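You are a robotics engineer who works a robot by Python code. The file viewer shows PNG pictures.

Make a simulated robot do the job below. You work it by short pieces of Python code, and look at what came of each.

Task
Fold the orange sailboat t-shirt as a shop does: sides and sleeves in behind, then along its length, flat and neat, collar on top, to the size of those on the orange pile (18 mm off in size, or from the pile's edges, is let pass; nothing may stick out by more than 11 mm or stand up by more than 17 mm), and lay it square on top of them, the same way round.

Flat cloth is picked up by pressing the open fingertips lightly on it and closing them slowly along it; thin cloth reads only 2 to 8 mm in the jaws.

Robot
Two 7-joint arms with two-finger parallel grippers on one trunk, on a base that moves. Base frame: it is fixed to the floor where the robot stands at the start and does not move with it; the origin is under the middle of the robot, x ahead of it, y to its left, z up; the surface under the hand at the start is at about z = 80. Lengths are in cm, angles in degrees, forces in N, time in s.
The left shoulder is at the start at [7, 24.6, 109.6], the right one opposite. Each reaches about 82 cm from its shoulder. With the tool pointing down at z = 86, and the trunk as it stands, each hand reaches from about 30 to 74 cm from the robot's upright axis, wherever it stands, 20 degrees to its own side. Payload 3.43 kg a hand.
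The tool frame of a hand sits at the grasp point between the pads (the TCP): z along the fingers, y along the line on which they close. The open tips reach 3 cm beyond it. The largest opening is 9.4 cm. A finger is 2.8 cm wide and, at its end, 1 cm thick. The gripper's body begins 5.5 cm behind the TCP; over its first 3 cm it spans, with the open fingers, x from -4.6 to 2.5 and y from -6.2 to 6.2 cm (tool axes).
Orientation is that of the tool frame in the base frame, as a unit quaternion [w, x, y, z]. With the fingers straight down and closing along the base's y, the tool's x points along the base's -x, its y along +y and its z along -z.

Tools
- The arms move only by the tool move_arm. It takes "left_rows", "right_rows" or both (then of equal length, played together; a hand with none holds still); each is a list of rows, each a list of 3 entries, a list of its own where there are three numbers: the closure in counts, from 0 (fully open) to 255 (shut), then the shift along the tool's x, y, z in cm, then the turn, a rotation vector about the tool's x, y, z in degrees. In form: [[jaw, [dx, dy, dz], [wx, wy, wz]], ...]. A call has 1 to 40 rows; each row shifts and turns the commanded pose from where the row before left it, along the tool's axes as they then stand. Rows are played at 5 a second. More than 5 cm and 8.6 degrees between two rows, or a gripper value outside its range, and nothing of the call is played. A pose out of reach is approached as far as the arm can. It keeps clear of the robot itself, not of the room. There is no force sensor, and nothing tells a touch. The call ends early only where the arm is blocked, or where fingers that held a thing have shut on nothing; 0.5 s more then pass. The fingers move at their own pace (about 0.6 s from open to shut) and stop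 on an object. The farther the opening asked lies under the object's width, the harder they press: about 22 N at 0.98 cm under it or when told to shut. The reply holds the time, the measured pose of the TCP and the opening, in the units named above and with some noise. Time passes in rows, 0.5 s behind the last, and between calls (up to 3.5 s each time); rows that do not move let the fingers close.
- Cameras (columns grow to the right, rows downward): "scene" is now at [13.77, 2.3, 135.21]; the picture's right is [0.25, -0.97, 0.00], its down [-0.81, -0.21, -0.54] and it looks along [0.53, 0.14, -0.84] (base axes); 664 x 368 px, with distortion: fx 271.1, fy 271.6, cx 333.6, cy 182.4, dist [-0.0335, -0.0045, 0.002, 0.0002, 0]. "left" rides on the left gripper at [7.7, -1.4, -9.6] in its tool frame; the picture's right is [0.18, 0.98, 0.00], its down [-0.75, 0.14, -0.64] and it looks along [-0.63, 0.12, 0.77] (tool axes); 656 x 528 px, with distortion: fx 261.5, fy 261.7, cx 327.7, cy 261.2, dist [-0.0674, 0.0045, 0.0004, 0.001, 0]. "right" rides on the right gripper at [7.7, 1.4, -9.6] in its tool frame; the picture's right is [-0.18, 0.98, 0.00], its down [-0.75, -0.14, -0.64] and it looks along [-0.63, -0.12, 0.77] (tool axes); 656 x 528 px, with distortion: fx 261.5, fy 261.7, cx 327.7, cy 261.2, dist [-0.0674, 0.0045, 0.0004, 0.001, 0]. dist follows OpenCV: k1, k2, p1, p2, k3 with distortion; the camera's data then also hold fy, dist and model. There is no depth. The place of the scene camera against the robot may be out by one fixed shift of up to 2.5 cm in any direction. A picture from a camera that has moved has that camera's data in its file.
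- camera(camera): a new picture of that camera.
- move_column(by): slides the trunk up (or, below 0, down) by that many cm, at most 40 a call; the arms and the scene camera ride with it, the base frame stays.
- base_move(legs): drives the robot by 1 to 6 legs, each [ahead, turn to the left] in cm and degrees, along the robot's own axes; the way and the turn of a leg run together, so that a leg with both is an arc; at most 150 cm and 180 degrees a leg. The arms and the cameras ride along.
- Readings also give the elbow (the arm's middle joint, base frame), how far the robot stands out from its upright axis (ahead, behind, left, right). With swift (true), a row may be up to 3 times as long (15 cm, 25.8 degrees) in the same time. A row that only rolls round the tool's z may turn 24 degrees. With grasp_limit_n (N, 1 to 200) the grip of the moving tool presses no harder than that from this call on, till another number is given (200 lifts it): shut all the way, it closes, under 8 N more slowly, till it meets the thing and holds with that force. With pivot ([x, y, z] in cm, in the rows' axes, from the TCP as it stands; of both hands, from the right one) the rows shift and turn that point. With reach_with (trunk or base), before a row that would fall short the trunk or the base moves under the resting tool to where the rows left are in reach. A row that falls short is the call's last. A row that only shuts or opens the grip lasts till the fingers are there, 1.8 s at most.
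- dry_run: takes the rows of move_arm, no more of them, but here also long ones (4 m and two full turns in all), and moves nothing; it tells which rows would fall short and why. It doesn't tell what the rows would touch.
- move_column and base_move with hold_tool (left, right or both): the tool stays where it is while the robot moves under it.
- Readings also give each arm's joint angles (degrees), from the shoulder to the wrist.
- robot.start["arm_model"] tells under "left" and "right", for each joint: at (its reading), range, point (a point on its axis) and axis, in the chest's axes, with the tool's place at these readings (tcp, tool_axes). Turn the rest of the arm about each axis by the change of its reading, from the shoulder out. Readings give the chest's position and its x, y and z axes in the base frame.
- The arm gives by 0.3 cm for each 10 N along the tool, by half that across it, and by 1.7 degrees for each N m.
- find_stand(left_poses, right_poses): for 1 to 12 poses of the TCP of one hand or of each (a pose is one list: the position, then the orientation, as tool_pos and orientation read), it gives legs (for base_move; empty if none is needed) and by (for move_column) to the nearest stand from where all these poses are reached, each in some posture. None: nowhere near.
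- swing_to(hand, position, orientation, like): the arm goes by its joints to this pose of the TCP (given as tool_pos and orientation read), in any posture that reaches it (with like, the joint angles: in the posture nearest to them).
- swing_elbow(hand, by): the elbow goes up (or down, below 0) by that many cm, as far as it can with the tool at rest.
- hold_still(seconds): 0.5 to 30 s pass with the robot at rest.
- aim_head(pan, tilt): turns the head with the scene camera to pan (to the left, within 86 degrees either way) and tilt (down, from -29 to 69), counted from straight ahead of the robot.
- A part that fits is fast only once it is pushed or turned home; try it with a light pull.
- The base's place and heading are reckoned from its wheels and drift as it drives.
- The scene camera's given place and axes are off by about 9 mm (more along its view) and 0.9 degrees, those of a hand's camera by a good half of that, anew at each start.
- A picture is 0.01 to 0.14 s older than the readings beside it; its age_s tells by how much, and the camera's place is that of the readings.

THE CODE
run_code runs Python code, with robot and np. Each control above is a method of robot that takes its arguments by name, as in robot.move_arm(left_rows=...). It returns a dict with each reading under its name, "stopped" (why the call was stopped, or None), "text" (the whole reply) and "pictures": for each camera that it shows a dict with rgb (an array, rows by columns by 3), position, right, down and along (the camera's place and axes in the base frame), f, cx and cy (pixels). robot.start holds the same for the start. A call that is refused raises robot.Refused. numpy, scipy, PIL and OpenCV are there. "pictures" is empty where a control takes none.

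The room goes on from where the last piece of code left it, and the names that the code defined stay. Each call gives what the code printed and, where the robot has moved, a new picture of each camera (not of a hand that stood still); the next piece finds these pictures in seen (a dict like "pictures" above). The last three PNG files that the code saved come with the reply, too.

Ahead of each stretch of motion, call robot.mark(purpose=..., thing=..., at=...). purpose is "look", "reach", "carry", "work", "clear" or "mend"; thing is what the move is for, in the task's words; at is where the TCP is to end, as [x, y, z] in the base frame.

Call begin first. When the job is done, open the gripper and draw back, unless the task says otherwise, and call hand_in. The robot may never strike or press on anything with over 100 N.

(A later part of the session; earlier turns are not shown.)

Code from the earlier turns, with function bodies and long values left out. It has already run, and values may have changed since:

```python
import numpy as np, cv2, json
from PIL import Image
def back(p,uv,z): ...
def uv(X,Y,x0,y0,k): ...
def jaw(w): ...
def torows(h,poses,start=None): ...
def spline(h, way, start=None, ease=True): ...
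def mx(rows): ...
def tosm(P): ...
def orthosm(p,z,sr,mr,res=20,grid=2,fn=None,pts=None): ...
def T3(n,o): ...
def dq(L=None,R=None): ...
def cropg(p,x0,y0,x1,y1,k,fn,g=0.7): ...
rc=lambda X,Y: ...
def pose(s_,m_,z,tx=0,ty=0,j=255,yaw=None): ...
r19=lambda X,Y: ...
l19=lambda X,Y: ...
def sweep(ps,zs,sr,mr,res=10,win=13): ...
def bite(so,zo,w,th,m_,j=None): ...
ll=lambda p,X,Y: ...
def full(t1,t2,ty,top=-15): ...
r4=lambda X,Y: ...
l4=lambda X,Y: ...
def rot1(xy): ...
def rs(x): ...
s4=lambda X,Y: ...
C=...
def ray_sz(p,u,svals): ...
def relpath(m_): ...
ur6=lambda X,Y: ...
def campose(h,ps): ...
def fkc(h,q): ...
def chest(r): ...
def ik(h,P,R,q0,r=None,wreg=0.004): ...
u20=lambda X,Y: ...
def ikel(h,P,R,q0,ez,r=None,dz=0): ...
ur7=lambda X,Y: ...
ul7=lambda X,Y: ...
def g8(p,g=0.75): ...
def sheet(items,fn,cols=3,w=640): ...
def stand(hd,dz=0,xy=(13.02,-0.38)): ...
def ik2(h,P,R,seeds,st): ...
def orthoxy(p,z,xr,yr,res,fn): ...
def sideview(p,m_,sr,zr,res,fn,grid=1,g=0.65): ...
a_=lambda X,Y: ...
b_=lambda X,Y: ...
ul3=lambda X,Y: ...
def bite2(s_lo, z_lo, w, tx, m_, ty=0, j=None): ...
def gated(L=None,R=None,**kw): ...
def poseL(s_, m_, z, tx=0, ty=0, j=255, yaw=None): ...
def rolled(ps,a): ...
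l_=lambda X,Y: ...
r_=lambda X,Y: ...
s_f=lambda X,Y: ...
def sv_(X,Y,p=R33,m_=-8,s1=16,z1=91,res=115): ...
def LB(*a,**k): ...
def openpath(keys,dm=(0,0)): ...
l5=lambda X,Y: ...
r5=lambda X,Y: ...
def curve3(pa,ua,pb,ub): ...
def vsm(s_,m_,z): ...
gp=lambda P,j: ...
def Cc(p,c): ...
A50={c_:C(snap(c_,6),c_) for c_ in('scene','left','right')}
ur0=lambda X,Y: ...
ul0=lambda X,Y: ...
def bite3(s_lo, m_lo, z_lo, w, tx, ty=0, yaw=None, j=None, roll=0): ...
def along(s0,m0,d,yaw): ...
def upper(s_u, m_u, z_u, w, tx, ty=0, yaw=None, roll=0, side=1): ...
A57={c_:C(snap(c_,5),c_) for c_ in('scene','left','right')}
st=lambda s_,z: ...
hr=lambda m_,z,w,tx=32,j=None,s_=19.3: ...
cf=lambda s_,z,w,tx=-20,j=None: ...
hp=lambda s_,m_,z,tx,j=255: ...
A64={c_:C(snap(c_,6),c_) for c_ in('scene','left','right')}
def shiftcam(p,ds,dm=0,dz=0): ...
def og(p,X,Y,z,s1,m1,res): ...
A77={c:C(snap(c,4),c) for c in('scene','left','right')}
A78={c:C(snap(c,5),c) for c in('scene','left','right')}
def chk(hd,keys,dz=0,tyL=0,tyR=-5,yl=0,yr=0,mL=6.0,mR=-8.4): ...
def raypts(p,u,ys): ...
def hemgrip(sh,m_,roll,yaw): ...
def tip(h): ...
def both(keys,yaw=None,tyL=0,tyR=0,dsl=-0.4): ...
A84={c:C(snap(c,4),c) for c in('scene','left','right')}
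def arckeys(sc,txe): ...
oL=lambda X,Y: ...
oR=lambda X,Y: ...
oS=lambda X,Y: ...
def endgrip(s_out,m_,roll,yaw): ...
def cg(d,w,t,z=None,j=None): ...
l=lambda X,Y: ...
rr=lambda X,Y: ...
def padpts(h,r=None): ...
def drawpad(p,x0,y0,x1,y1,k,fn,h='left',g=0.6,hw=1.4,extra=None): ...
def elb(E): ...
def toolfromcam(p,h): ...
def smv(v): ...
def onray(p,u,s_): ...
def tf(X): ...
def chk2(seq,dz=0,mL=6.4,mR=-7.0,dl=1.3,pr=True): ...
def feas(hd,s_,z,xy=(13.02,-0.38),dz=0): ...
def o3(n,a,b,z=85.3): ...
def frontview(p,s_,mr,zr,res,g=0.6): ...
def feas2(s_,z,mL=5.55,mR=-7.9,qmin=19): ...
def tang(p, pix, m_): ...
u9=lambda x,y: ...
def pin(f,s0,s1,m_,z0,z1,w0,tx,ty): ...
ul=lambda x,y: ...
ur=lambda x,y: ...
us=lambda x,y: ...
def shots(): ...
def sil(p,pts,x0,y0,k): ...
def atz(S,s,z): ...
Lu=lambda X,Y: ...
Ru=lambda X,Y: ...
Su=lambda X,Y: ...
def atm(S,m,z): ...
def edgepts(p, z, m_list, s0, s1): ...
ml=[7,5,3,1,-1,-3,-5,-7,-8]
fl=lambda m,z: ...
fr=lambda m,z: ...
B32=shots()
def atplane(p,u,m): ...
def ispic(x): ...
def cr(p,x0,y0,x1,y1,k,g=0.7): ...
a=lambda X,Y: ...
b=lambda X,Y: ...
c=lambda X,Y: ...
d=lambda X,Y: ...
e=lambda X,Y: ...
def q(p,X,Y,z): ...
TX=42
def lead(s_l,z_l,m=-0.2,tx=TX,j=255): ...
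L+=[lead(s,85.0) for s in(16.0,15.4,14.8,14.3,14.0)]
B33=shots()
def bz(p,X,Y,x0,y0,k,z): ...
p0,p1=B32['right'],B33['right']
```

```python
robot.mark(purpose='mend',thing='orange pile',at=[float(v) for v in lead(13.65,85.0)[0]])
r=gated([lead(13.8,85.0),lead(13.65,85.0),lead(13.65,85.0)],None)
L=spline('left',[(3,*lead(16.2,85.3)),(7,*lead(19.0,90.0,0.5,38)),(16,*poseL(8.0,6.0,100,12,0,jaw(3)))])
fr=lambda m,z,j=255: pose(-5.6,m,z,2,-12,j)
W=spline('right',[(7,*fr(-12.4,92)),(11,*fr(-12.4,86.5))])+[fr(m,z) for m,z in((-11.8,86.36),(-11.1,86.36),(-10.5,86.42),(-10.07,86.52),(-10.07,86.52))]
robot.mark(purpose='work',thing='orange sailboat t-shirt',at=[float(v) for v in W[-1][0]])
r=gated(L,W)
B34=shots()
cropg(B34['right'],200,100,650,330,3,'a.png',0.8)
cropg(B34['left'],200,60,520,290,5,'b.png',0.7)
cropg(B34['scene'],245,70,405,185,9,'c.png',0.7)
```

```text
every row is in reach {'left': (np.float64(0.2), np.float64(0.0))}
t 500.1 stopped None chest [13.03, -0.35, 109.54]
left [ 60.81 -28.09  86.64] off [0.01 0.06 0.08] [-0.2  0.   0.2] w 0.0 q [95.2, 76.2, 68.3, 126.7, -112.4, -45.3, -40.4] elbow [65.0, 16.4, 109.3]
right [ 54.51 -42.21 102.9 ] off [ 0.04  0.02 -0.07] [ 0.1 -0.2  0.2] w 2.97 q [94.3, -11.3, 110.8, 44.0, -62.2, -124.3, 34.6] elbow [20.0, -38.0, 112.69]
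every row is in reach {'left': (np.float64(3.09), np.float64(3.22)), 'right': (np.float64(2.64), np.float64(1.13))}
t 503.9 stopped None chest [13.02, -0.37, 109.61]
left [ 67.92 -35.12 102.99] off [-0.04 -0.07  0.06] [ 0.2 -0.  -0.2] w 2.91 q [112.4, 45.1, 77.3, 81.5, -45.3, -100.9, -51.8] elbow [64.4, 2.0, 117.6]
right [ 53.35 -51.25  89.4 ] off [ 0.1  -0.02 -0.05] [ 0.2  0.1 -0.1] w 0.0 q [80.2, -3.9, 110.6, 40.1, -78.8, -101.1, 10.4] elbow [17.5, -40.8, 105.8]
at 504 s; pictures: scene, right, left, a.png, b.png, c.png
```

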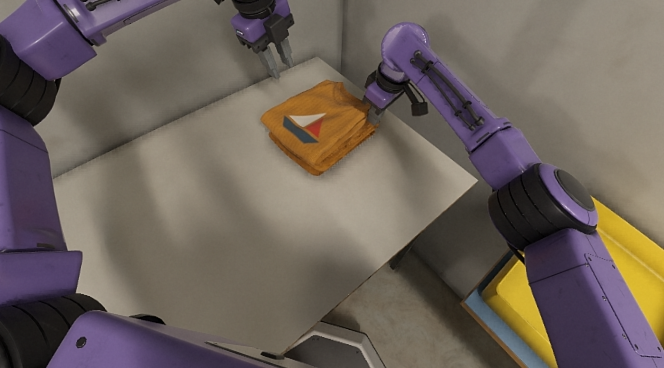

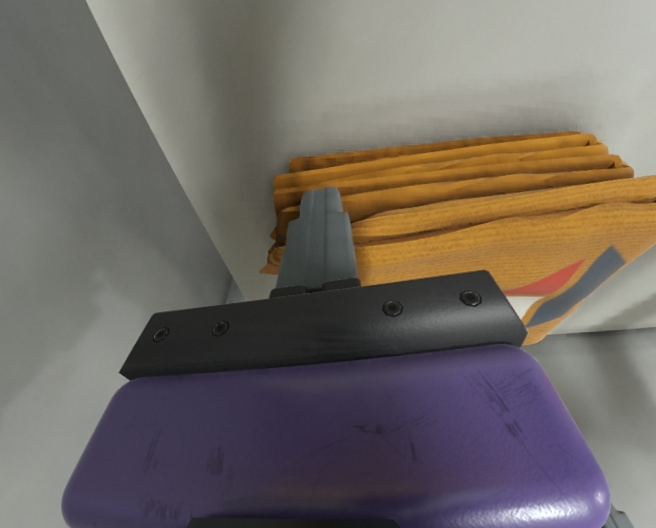

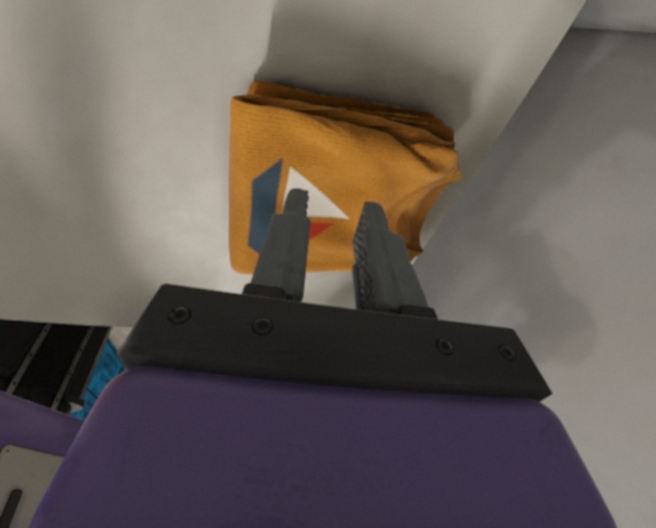

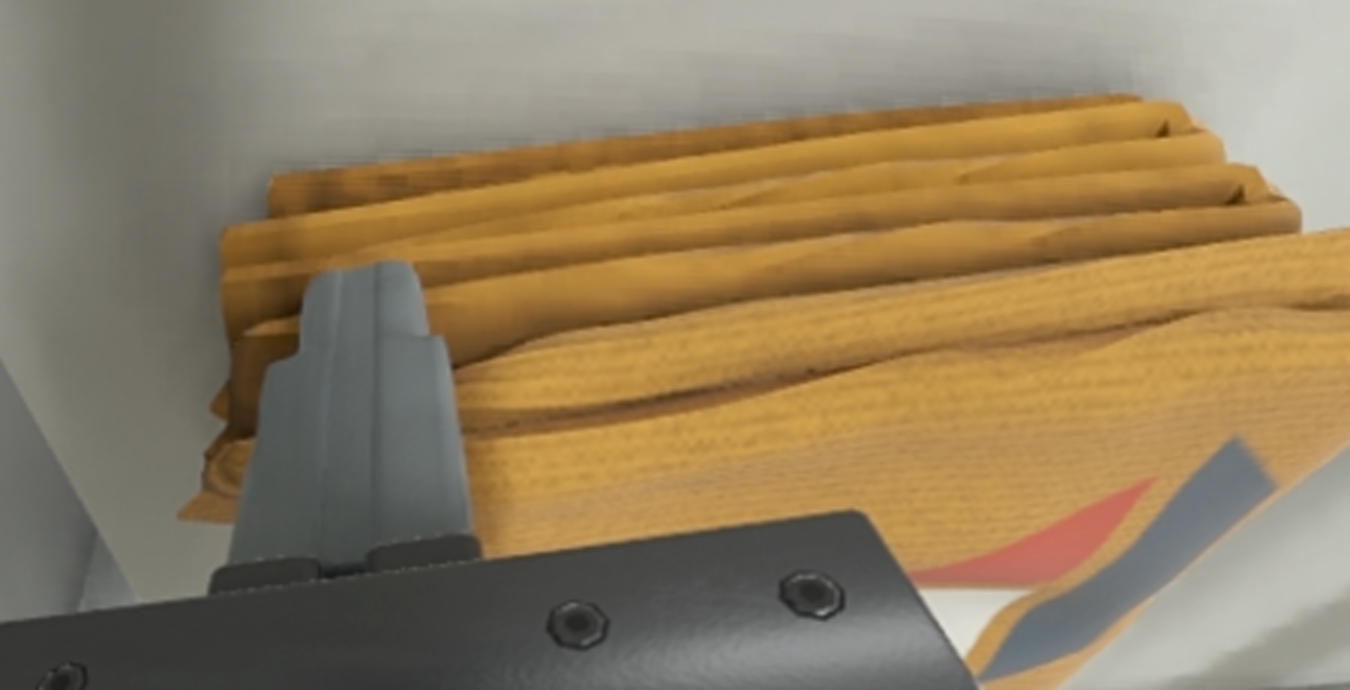

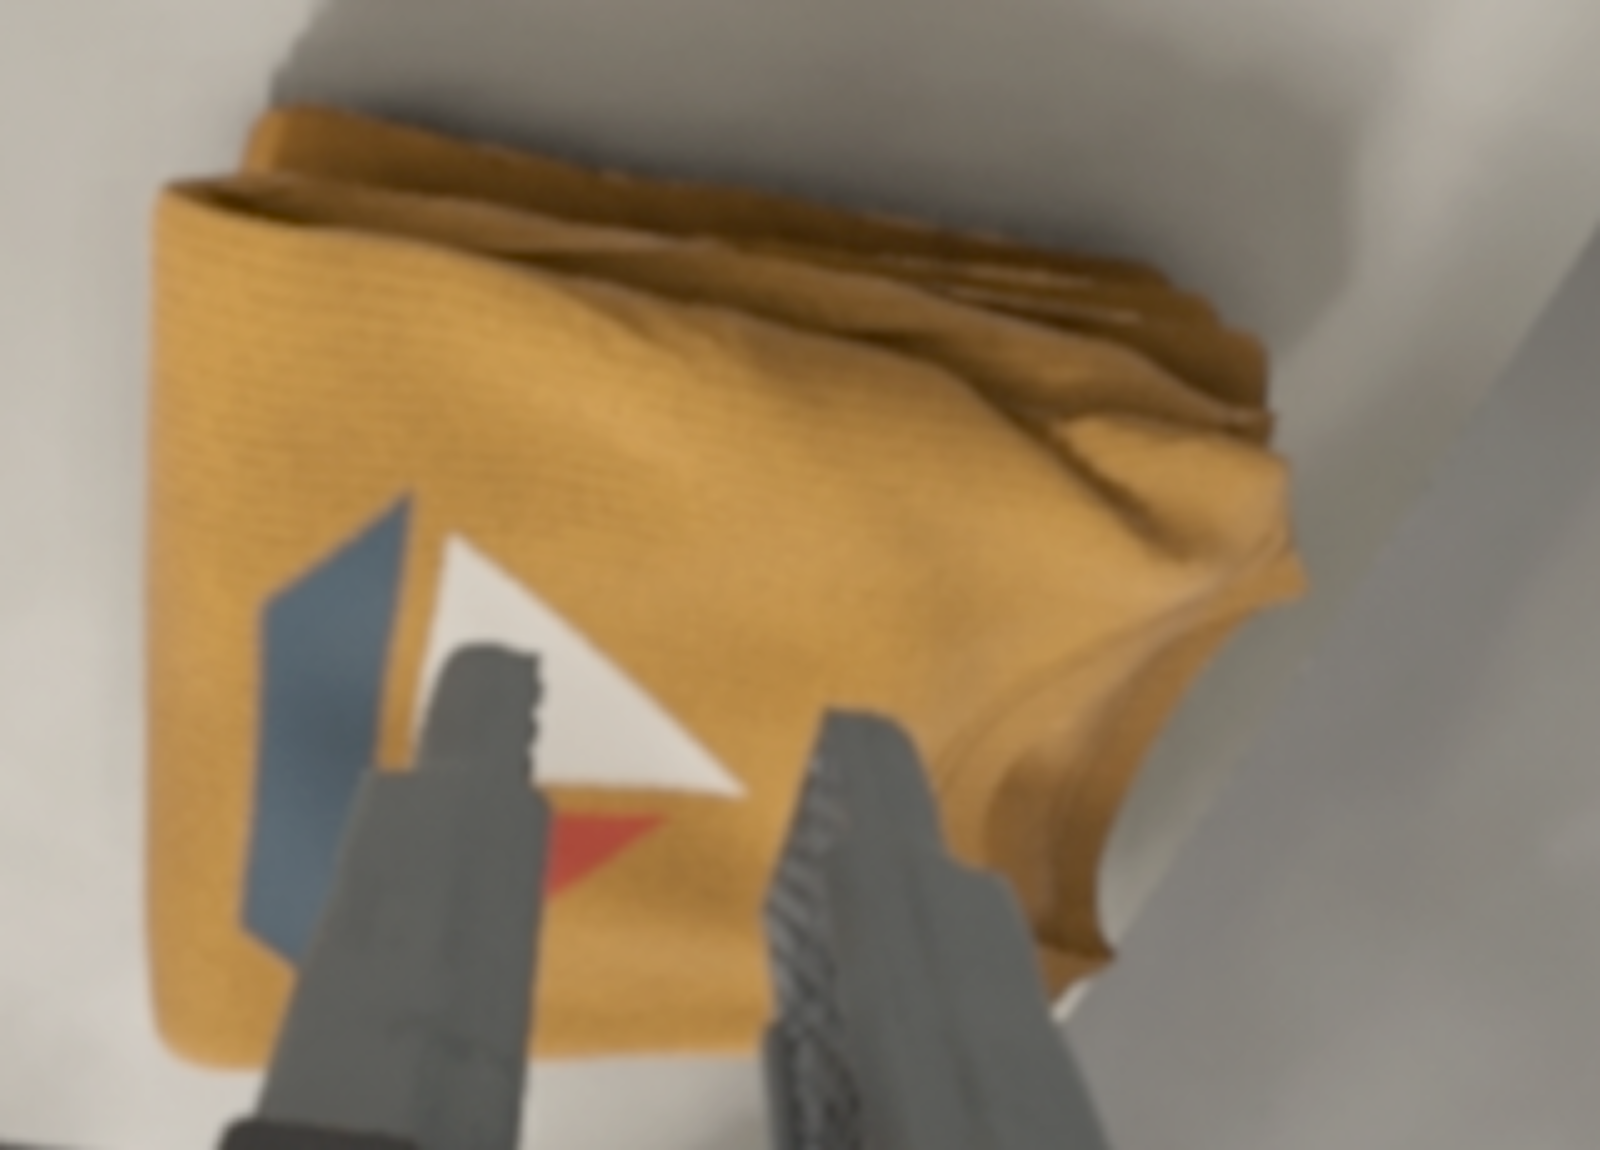

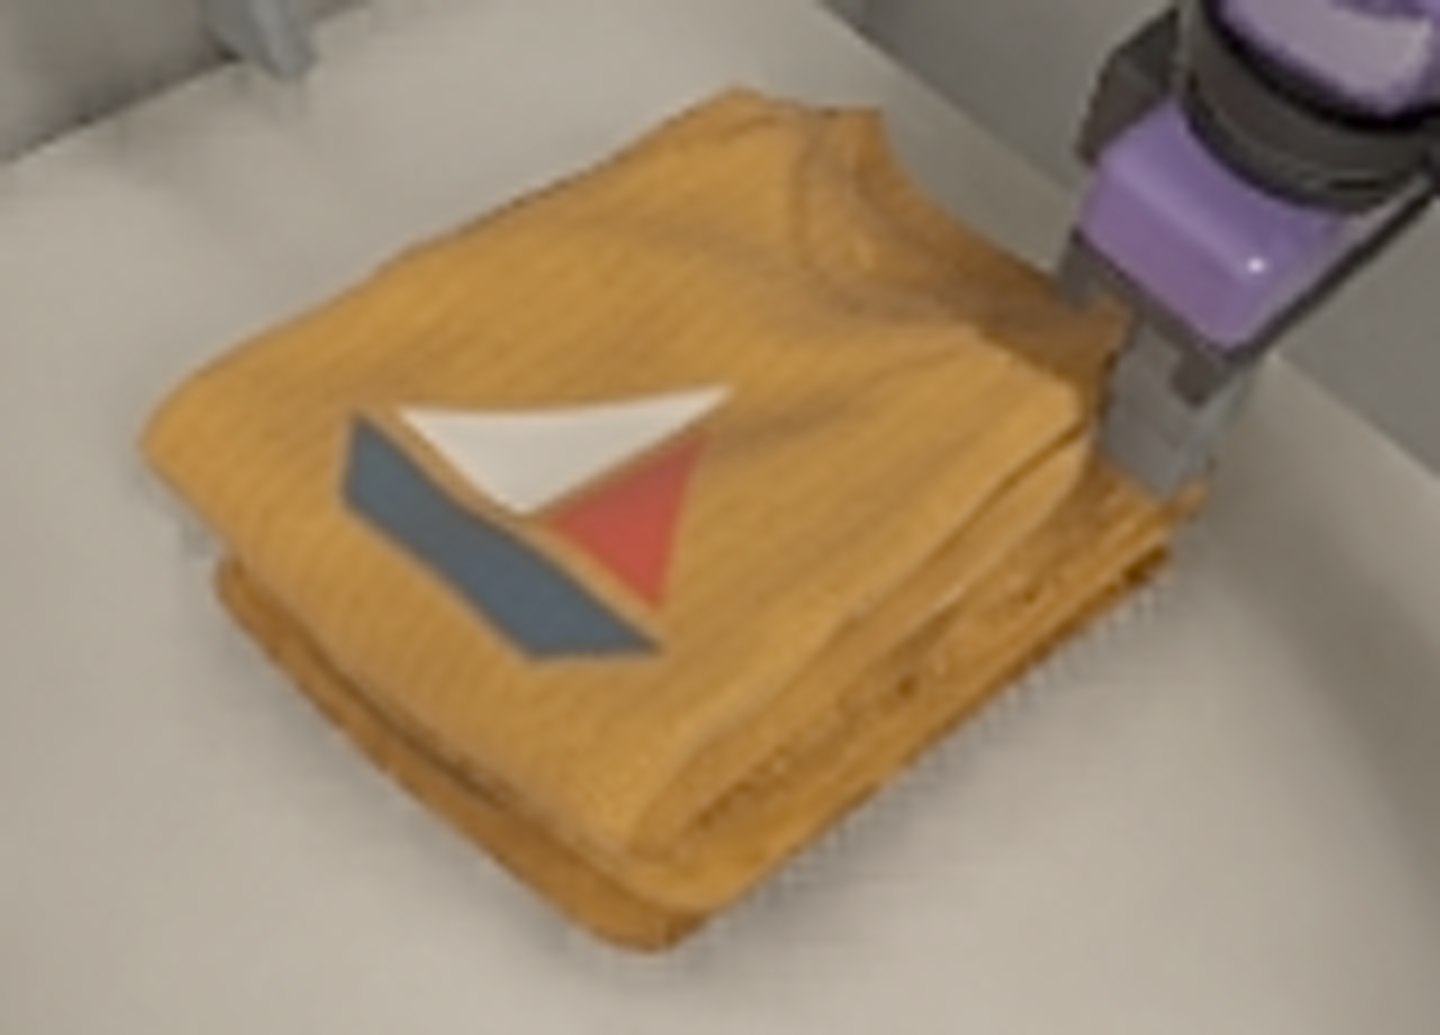

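```python
W=spline('right',[(3,*fr(-11.7,86.7)),(6,*fr(-11.9,91.6)),(13,*pose(1.5,-8.0,100,5,-6,jaw(1.5)))])
robot.mark(purpose='clear',thing='orange sailboat t-shirt',at=[float(v) for v in W[-1][0]])
r=gated(None,W)
B35=shots()
cropg(B35['left'],200,60,520,290,5,'a.png',0.7)
cropg(B35['right'],210,60,520,270,5,'b.png',0.8)
cropg(B35['scene'],245,70,395,185,9,'c.png',0.7)
```

```text
every row is in reach {'right': (np.float64(2.33), np.float64(1.1))}
t 507.6 stopped None chest [13.03, -0.38, 109.61]
left [ 67.92 -35.12 102.98] off [-0.04 -0.07  0.05] [ 0.  -0.  -0.2] w 2.91 q [111.6, 45.4, 78.4, 81.7, -45.8, -101.4, -51.3] elbow [64.5, 2.0, 117.3]
right [ 54.66 -43.75 102.94] off [-0.01 -0.03 -0.03] [-0.   0.1  0.1] w 1.51 q [94.0, -13.1, 113.5, 39.0, -65.5, -124.8, 31.1] elbow [20.5, -37.4, 112.7]
at 508 s; pictures: scene, right, a.png, b.png, c.png
```

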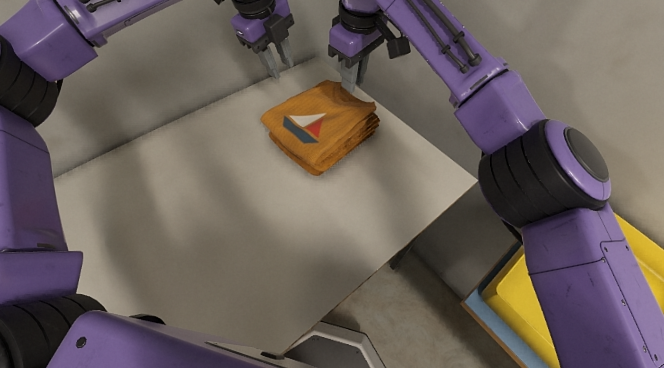

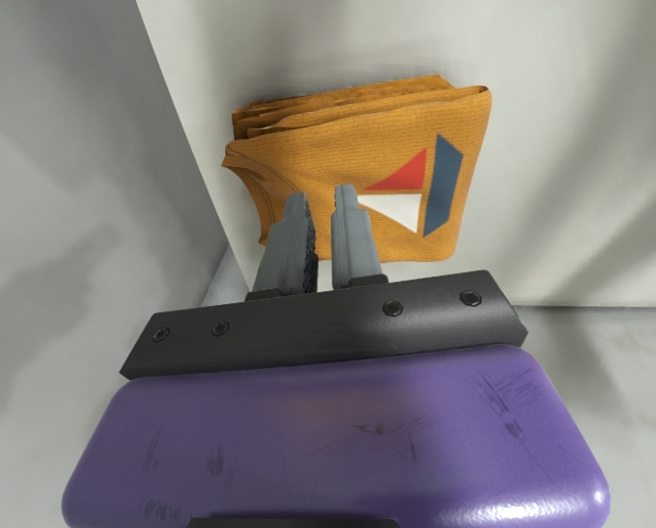

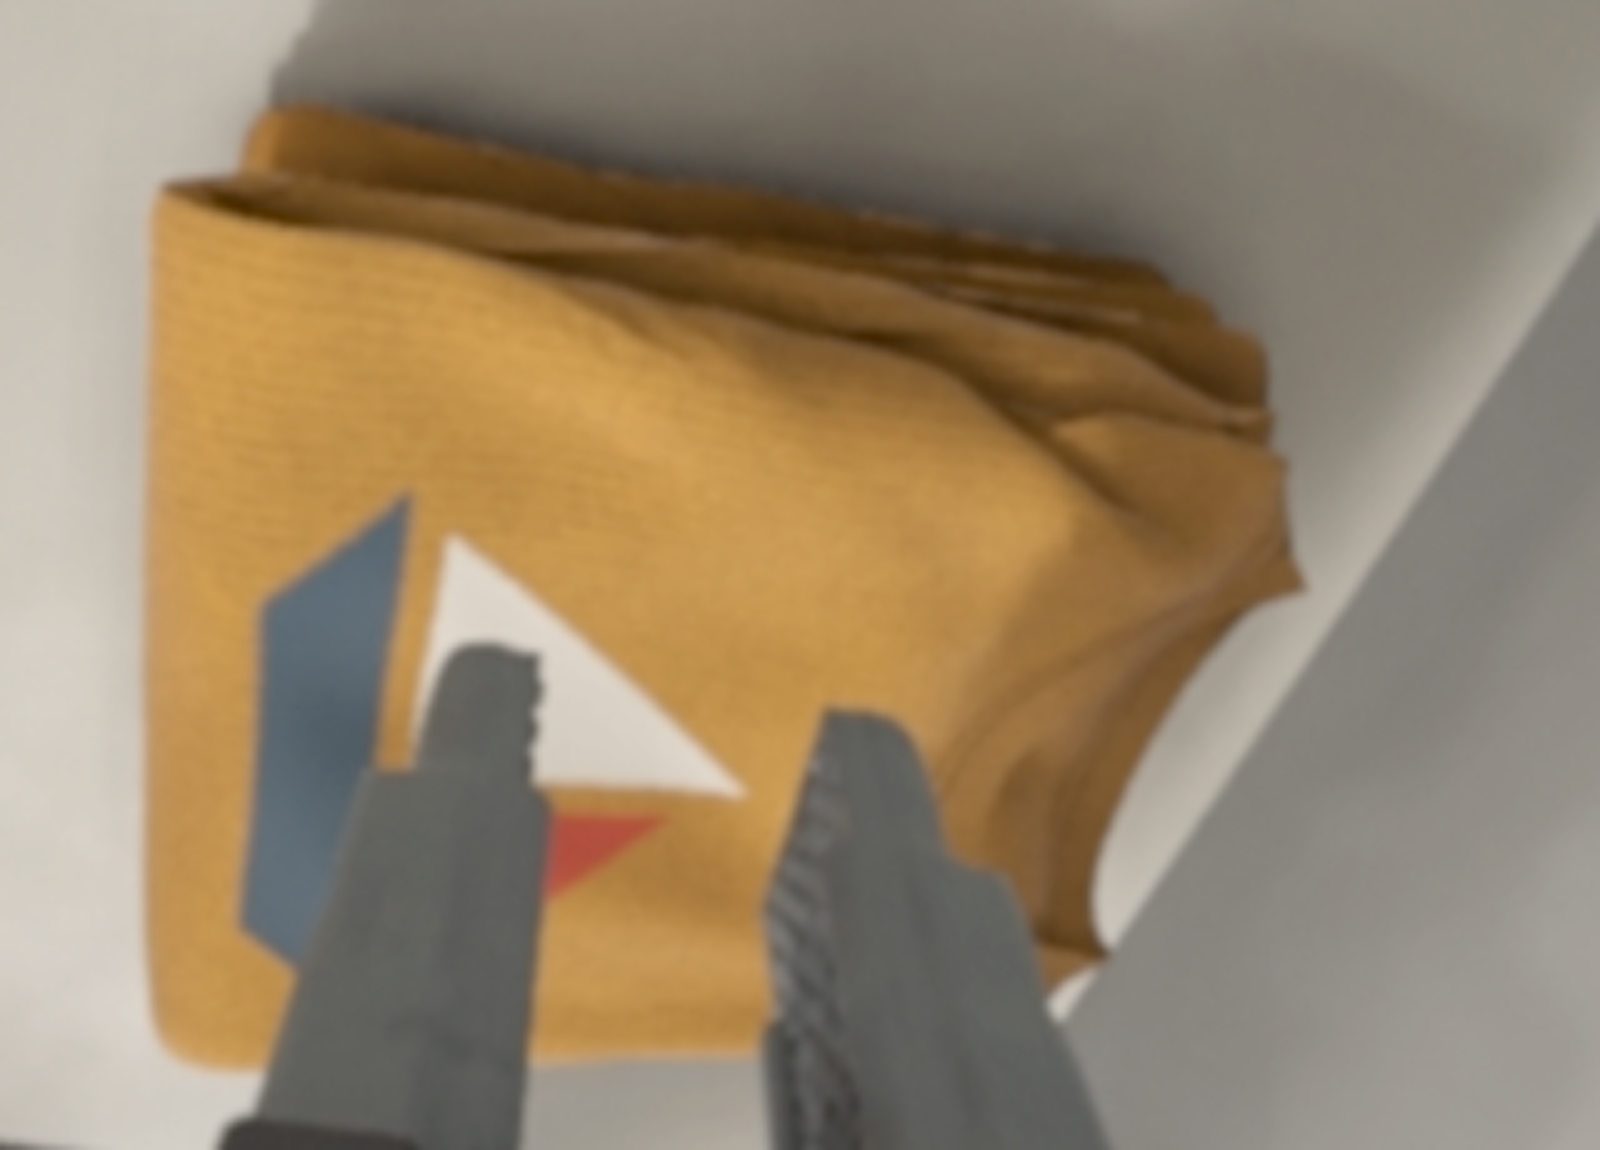

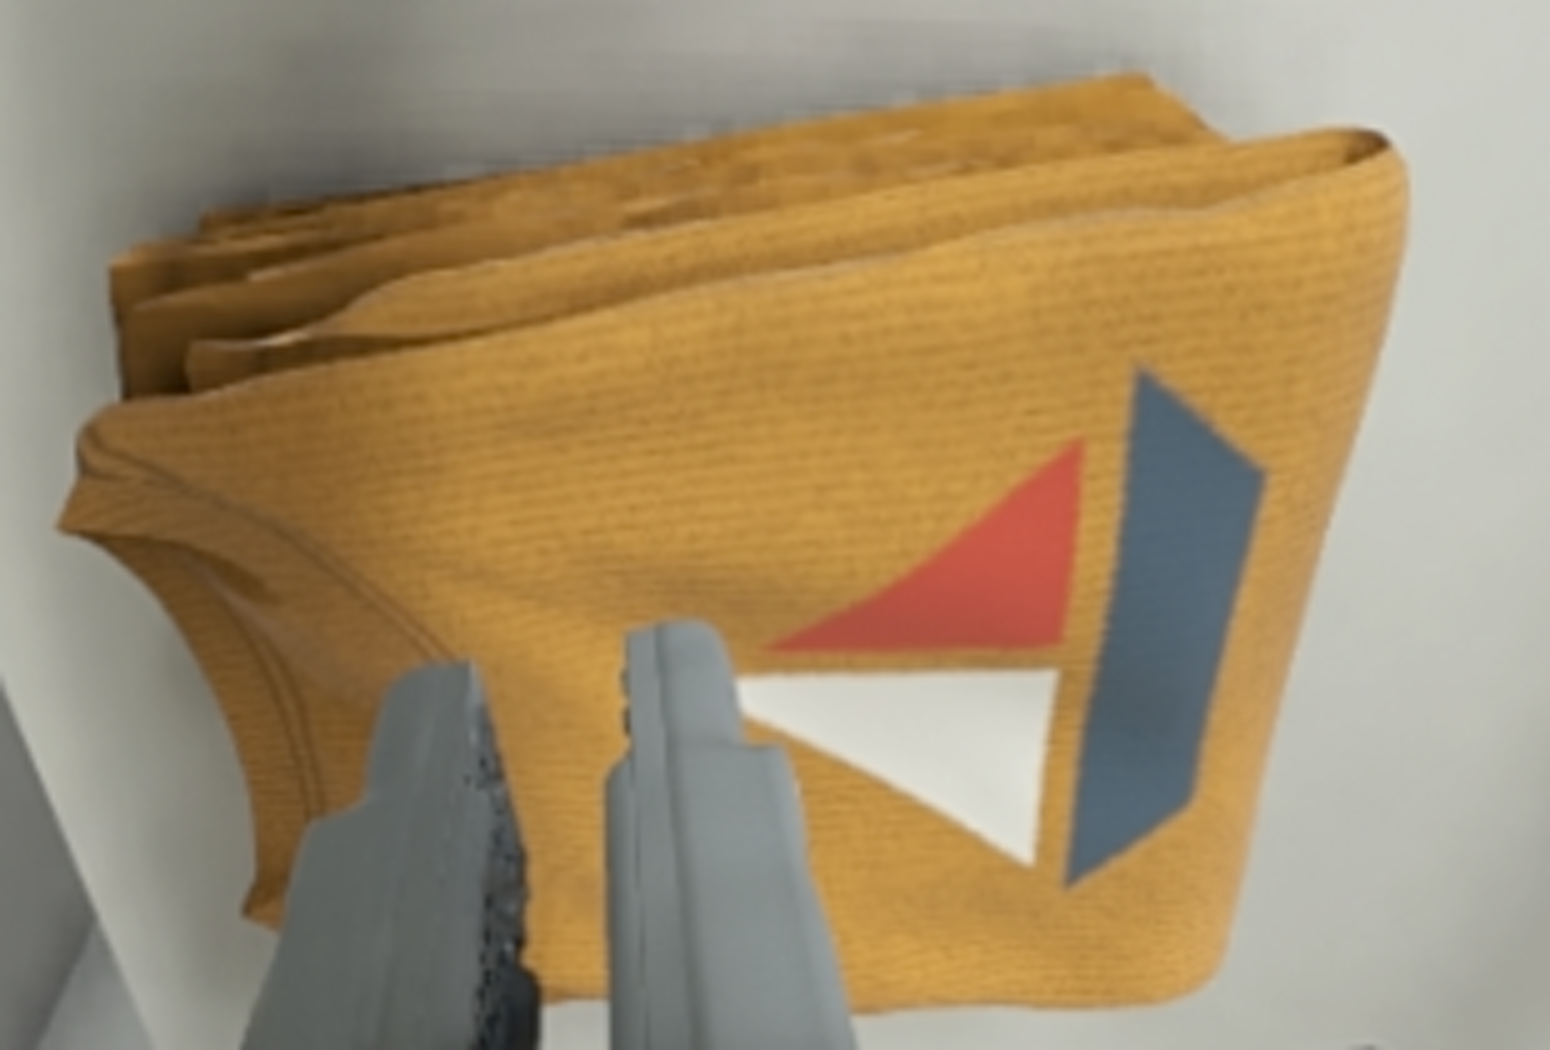

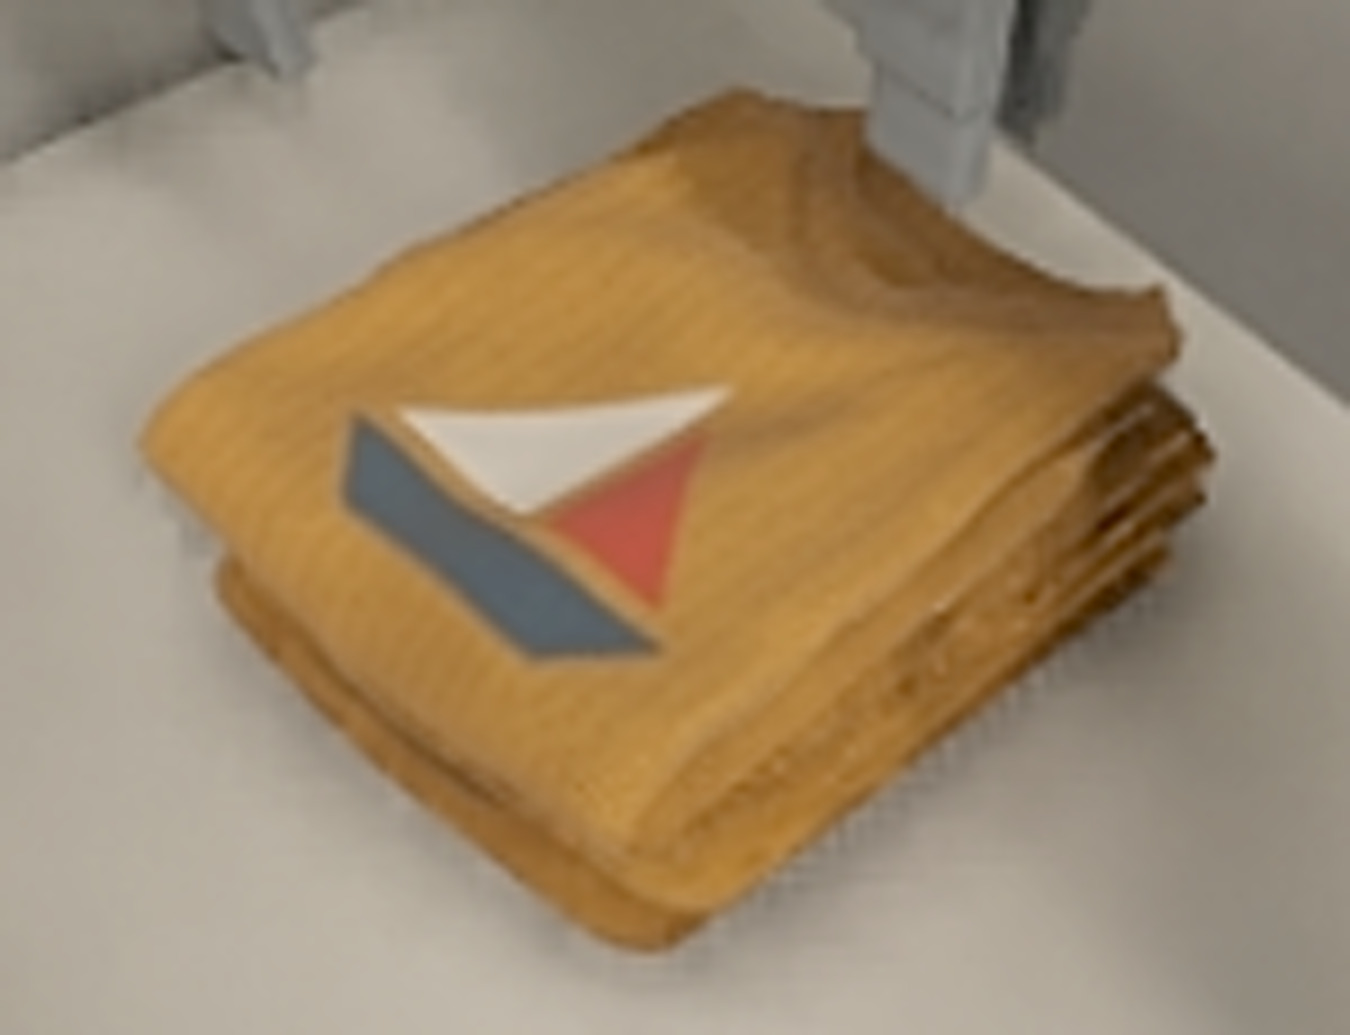

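```python
pl,pr,ps=B35['left'],B35['right'],B35['scene']
Lu=lambda X,Y:(pl,uv(X,Y,200,60,5)); Ru=lambda X,Y:(pr,uv(X,Y,210,60,5)); Su=lambda X,Y:(ps,uv(X,Y,245,70,9))
T3('hull far top',[Lu(412,488),Ru(1066,890),Su(355,410)])
T3('hull far bot',[Lu(262,607),Ru(1193,802),Su(341,498)])
T3('hull near bot',[Lu(240,928),Ru(1268,472),Su(532,660)])
T3('sail top',[Lu(750,797),Su(737,385)])
T3('near tip',[Lu(1110,958),Ru(55,528),Su(1163,287)])
T3('far tip',[Lu(1307,590),Ru(243,915)])
T3('far shoulder',[Lu(1285,458),Su(742,88)])
T3('far hem corner',[Lu(1272,410),(B34['left'],uv(1273,412,200,60,5))]) if False else None
print('far hem corner',[bz(pl,1272,411,200,60,5,z) for z in(86.8,87.2,87.6)])
SL=sil(pl,[(165,190),(280,222),(400,237),(520,265),(640,295),(720,310),(820,335),(930,362),(1010,405),(1100,415),(1200,432),(1280,455)],200,60,5)
SL3=sil(pl,[(170,183),(280,173),(400,194),(550,215),(700,243),(800,262),(900,282),(1020,320),(1130,350),(1220,405),(1270,410)],200,60,5)
NR=sil(pr,[(105,408),(200,393),(330,366),(520,333),(700,291),(850,266),(1000,233),(1120,211),(1220,208),(1340,173)],210,60,5)
NR2=sil(pr,[(190,342),(260,338),(320,322),(410,277),(600,238),(750,213),(900,186),(1050,163),(1240,141),(1360,127)],210,60,5)
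SR=sil(pr,[(545,1002),(600,999),(860,1013),(1000,1006),(1100,1008),(1180,998)],210,60,5)
SS=sil(ps,[(140,440),(200,372),(290,322),(400,255),(500,207),(620,157),(680,118),(740,88)],245,70,9)
for s in(13,11,9,7,5,3,1,-1,-3,-5,-6):
    a_,b_,c_,d_=atz(SL,s,88.4),atz(SL3,s,86.9),atz(NR,s,88.2),atz(NR2,s,86.7)
    print(s,'far top %.2f low %.2f (%.2f) | near top %.2f low %.2f (%.2f) |'%(a_,b_,b_-a_,c_,d_,c_-d_),
      ' | '.join(n+' '+' '.join('%5.2f'%atz(S,s,z) for z in zs) for n,S,zs in(('R',SR,(88.5,89,89.5)),('S',SS,(88.5,89,89.5)))))
for n,p in(('L',pl),('R',pr)): print(n,tosm(p['position']).round(1),np.array(edgepts(p,87.6,ml,13.4,15.8)))
print('pile hem corners: top',bz(pr,110,268,210,60,5,84.2),'2nd',bz(pr,135,245,210,60,5,82.2),'3rd',bz(pr,200,217,210,60,5,80.2))
```

```text
hull far top [9.73 4.9 ] z 89.05 err 1.3
hull far bot [12.21  2.56] z 89.22 err 1.3
hull near bot [12.59 -4.77] z 89.1 err 0.9
sail top [ 1.7  -1.32] z 88.39 err 0.8
near tip [-10.77  -6.42] z 87.23 err 1.0
far tip [-10.86   4.63] z 87.38 err 0.8
far shoulder [-7.96  7.52] z 88.15 err 0.7
far hem corner [array([-8.12,  8.12]), array([-7.8,  8.2]), array([-7.48,  8.28])]
13 far top 8.79 low 8.98 (0.19) | near top -9.22 low -9.50 (0.28) | R   nan   nan   nan | S  8.88  8.48  8.07
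11 far top 8.71 low 9.13 (0.42) | near top -9.02 low -9.55 (0.53) | R  9.75  9.17  8.60 | S  9.43  8.91  8.38
9 far top 8.63 low 9.15 (0.51) | near top -9.11 low -9.61 (0.49) | R  9.45  8.91  8.38 | S  9.25  8.73  8.21
7 far top 8.49 low 9.17 (0.69) | near top -9.02 low -9.61 (0.60) | R  9.31  8.76  8.21 | S  9.14  8.63  8.13
5 far top 8.41 low 9.15 (0.75) | near top -8.92 low -9.60 (0.68) | R  9.22  8.67  8.12 | S  9.06  8.56  8.05
3 far top 8.28 low 9.14 (0.86) | near top -8.92 low -9.60 (0.68) | R  8.84  8.29  7.75 | S  8.83  8.28  7.73
1 far top 8.17 low 9.12 (0.96) | near top -8.81 low -9.61 (0.80) | R  8.44  7.89  7.35 | S  8.50  7.93  7.35
-1 far top 7.69 low 8.94 (1.25) | near top -8.75 low -9.58 (0.84) | R  8.04  7.49  6.95 | S  8.04  7.46  6.89
-3 far top 7.76 low 8.81 (1.05) | near top -8.76 low -9.38 (0.62) | R  7.83  7.30   nan | S  7.59  7.12  6.64
-5 far top 7.78 low 8.52 (0.74) | near top -8.75 low -9.05 (0.29) | R   nan   nan   nan | S  7.58  7.10  6.56
-6 far top 7.75 low 8.25 (0.51) | near top -8.74 low -9.11 (0.36) | R   nan   nan   nan | S  7.50  6.96  6.43
L [12.1 12.9] [14.26 14.34 14.44 14.52 14.58 14.66 14.74 14.78 14.76]
R [  4.1 -16.6] [14.22 14.18 14.18 14.24 14.32 14.46 14.64 14.76 14.74]
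pile hem corners: top [ -8.9  -10.19] 2nd [ -9.08 -10.06] 3rd [-8.23 -9.89]
at 508 s; pictures: none, as the robot has not moved
```

```python
views=[('A50r',C(A50['right'],'right')),('A64r',C(A64['right'],'right')),('A77r',C(A77['right'],'right')),('A78r',C(A78['right'],'right')),('A57r',C(A57['right'],'right')),('A84l',C(A84['left'],'left')),('A84r',C(A84['right'],'right'))]
ims=[orthosm(p,85.3,(-13,19),(-13,13),res=22,grid=2) for n,p in views[:6]]
Image.fromarray(np.vstack([np.hstack(ims[:2]),np.hstack(ims[2:4]),np.hstack(ims[4:6])])).save('a.png')
for n,p in views: print(n,tosm(p['position']).round(1),p['position'][2].round(1))
```

```text
A50r [ 23.6 -15.1] 107.2
A64r [ 22.3 -17. ] 101.4
A77r [20.3 -5.8] 98.3
A78r [ 23.  -15.7] 100.8
A57r [25.1 -9.9] 97.9
A84l [30.  13.2] 119.3
A84r [ 29.9 -15.9] 119.7
at 508 s; pictures: a.png
```

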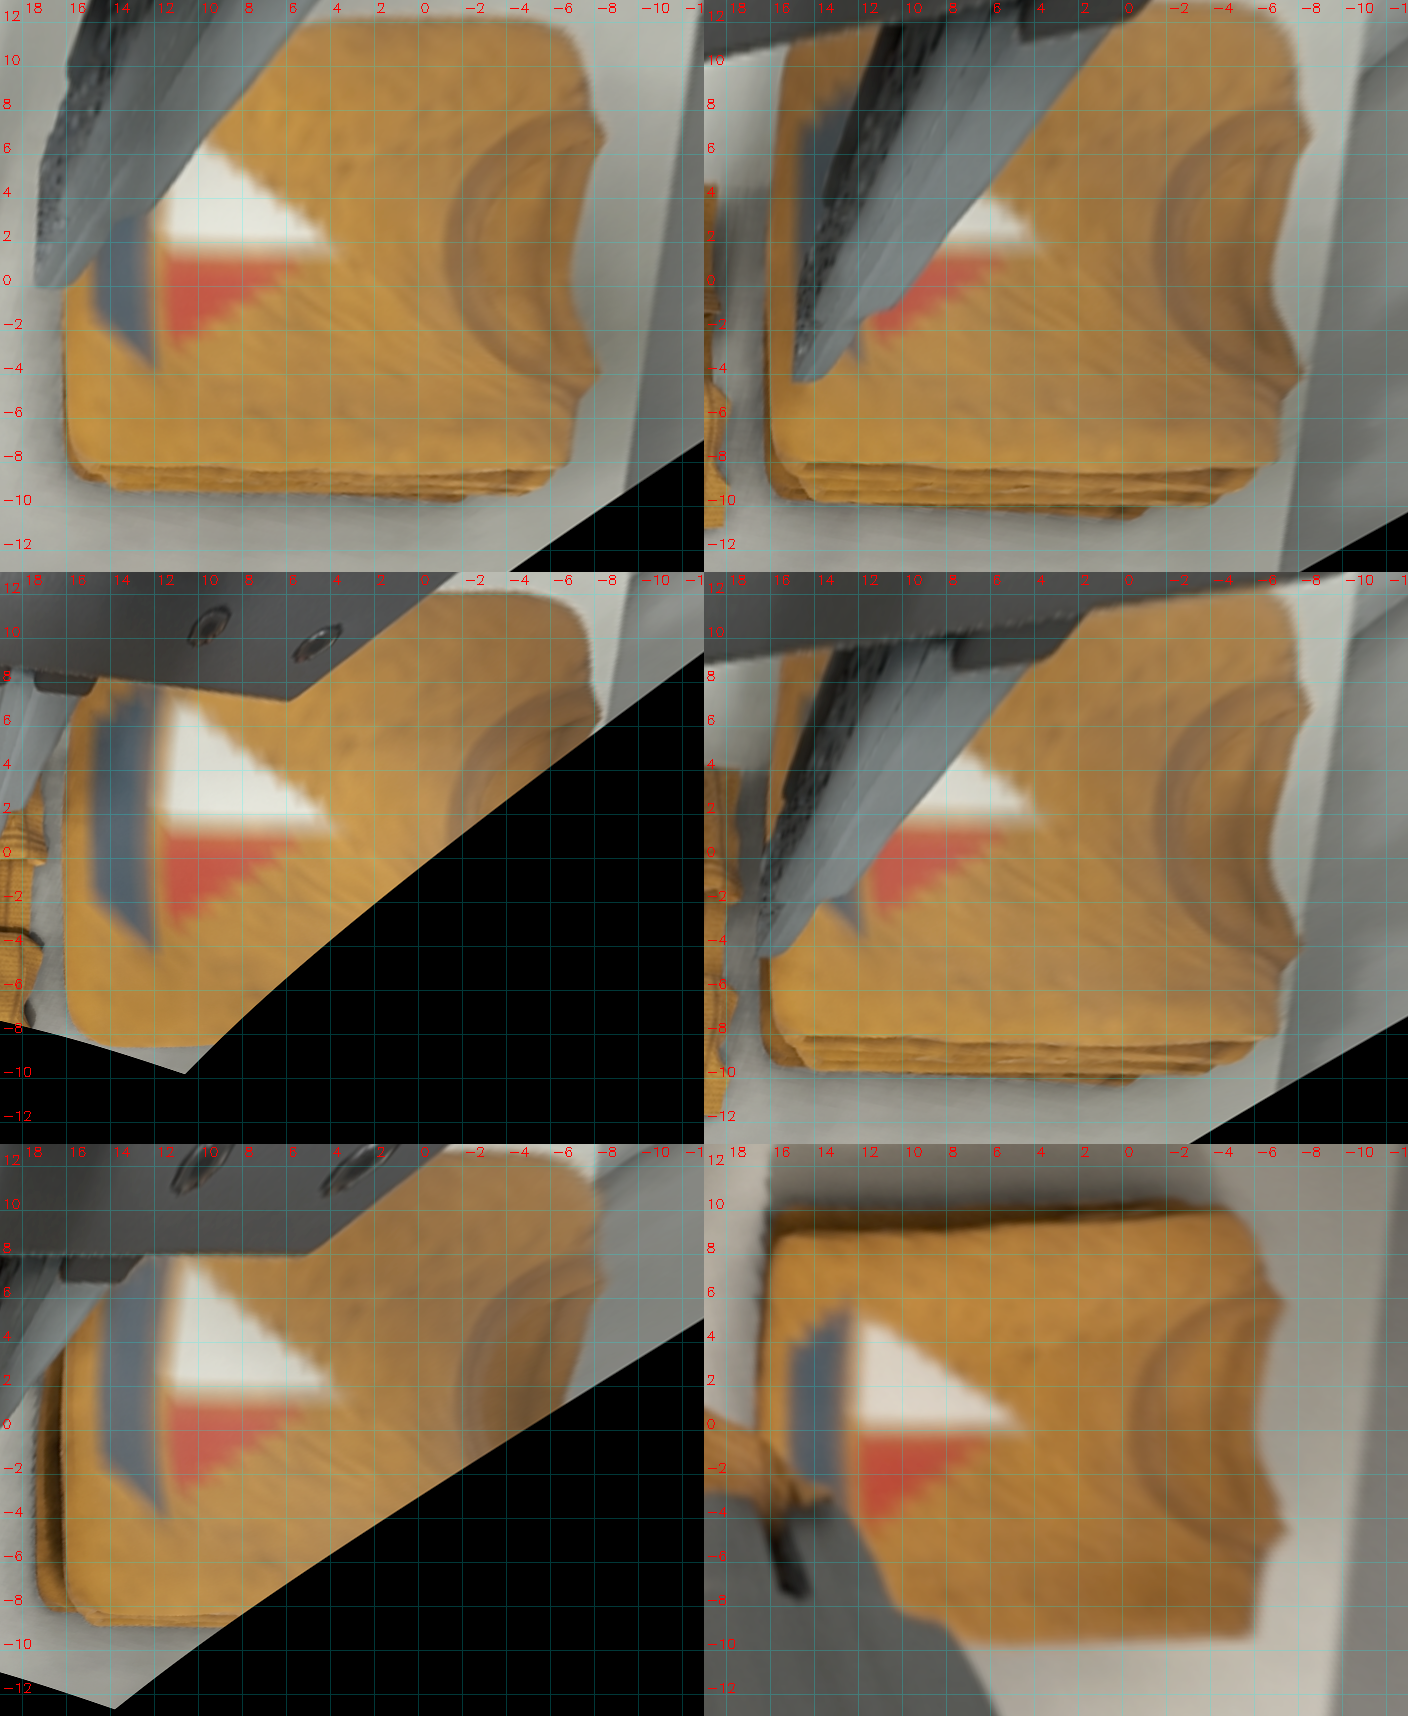

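```python
TY=-14
def fL(s,m_c,z_c,tx=4):   # by the lowest corner, on the near side of the shut fingers
    t=np.radians(-TY); return poseL(s,m_c+1.4*np.cos(t),z_c+1.4*np.sin(t),tx,TY,jaw(0.9))
fR=lambda m,z: pose(-1.0,m,z,0,-6,jaw(3.0))
L=spline('left',[(7,*fL(-3.6,6.3,92.0)),(12,*fL(-4.0,6.3,87.7))])
W=spline('right',[(7,*fR(-6.6,92.3)),(12,*fR(-6.6,88.15))])
robot.mark(purpose='reach',thing='orange sailboat t-shirt',at=[float(v) for v in L[-1][0]])
r=gated(L,W)
B36=shots()
cropg(B36['left'],40,60,520,330,3,'a.png',0.7)
cropg(B36['right'],180,80,650,330,3,'b.png',0.8)
cropg(B36['scene'],245,70,405,185,9,'c.png',0.7)
```

```text
right hand would fall short: row 6 (row 6: joint 2 at its end (1 is at the shoulder); short by 1.2 cm and 1.0 degrees; no clear posture reaches the last pose from here; it does with the base 10.0 cm ahead and 0.0 to the left; it does with the tool turned by [- {'left': (np.float64(3.0), np.float64(2.67)), 'right': (np.float64(1.52), np.float64(0.83))}
Traceback (most recent call last):
  File "code318", line 8, in <module>
    r=gated(L,W)
  File "code105", line 3, in gated
    if not t.startswith('every row'): raise RuntimeError('not in reach')
                                      ^^^^^^^^^^^^^^^^^^^^^^^^^^^^^^^^^^
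RuntimeError: not in reach
at 508 s; pictures: scene
```

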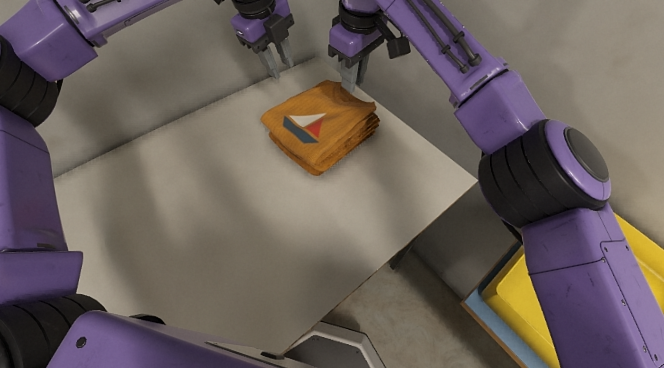

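```python
ok=None
for tx,ty in((2,-14),(3,-18),(5,-18)):
    t=np.radians(-ty)
    fR=lambda m,z,tx=tx,ty=ty,t=t: pose(-1.0,m+1.4*np.cos(t),z+1.4*np.sin(t),tx,ty,jaw(1.5))
    W=spline('right',[(7,*fR(-7.6,92.3)),(12,*fR(-7.6,88.0))])
    m_=dq(L,W); print(tx,ty,m_[:80])
    if m_.startswith('every'): ok=(tx,ty); break
if ok:
    robot.mark(purpose='reach',thing='orange sailboat t-shirt',at=[float(v) for v in L[-1][0]])
    r=gated(L,W)
    B36=shots()
    cropg(B36['left'],40,60,520,330,3,'a.png',0.7)
    cropg(B36['right'],180,80,650,330,3,'b.png',0.8)
    cropg(B36['scene'],245,70,405,185,9,'c.png',0.7)
```

```text
2 -14 every row is in reach
every row is in reach {'left': (np.float64(3.0), np.float64(2.67)), 'right': (np.float64(1.45), np.float64(1.42))}
t 510.6 stopped None chest [13.01, -0.39, 109.66]
left [ 70.5  -47.26  90.97] off [-0.01 -0.02  0.03] [-0.2 -0.2 -0.2] w 0.81 q [95.5, 7.1, 68.9, 30.2, -54.9, -94.6, -66.2] elbow [54.7, -14.8, 111.4]
right [ 56.36 -46.2   91.25] off [ 0.01 -0.02  0.  ] [-0.1 -0.   0.1] w 1.51 q [81.4, -8.0, 109.9, 42.3, -79.1, -100.3, 16.2] elbow [19.0, -39.3, 106.4]
at 514 s; pictures: scene, right, left, a.png, b.png, c.png
```

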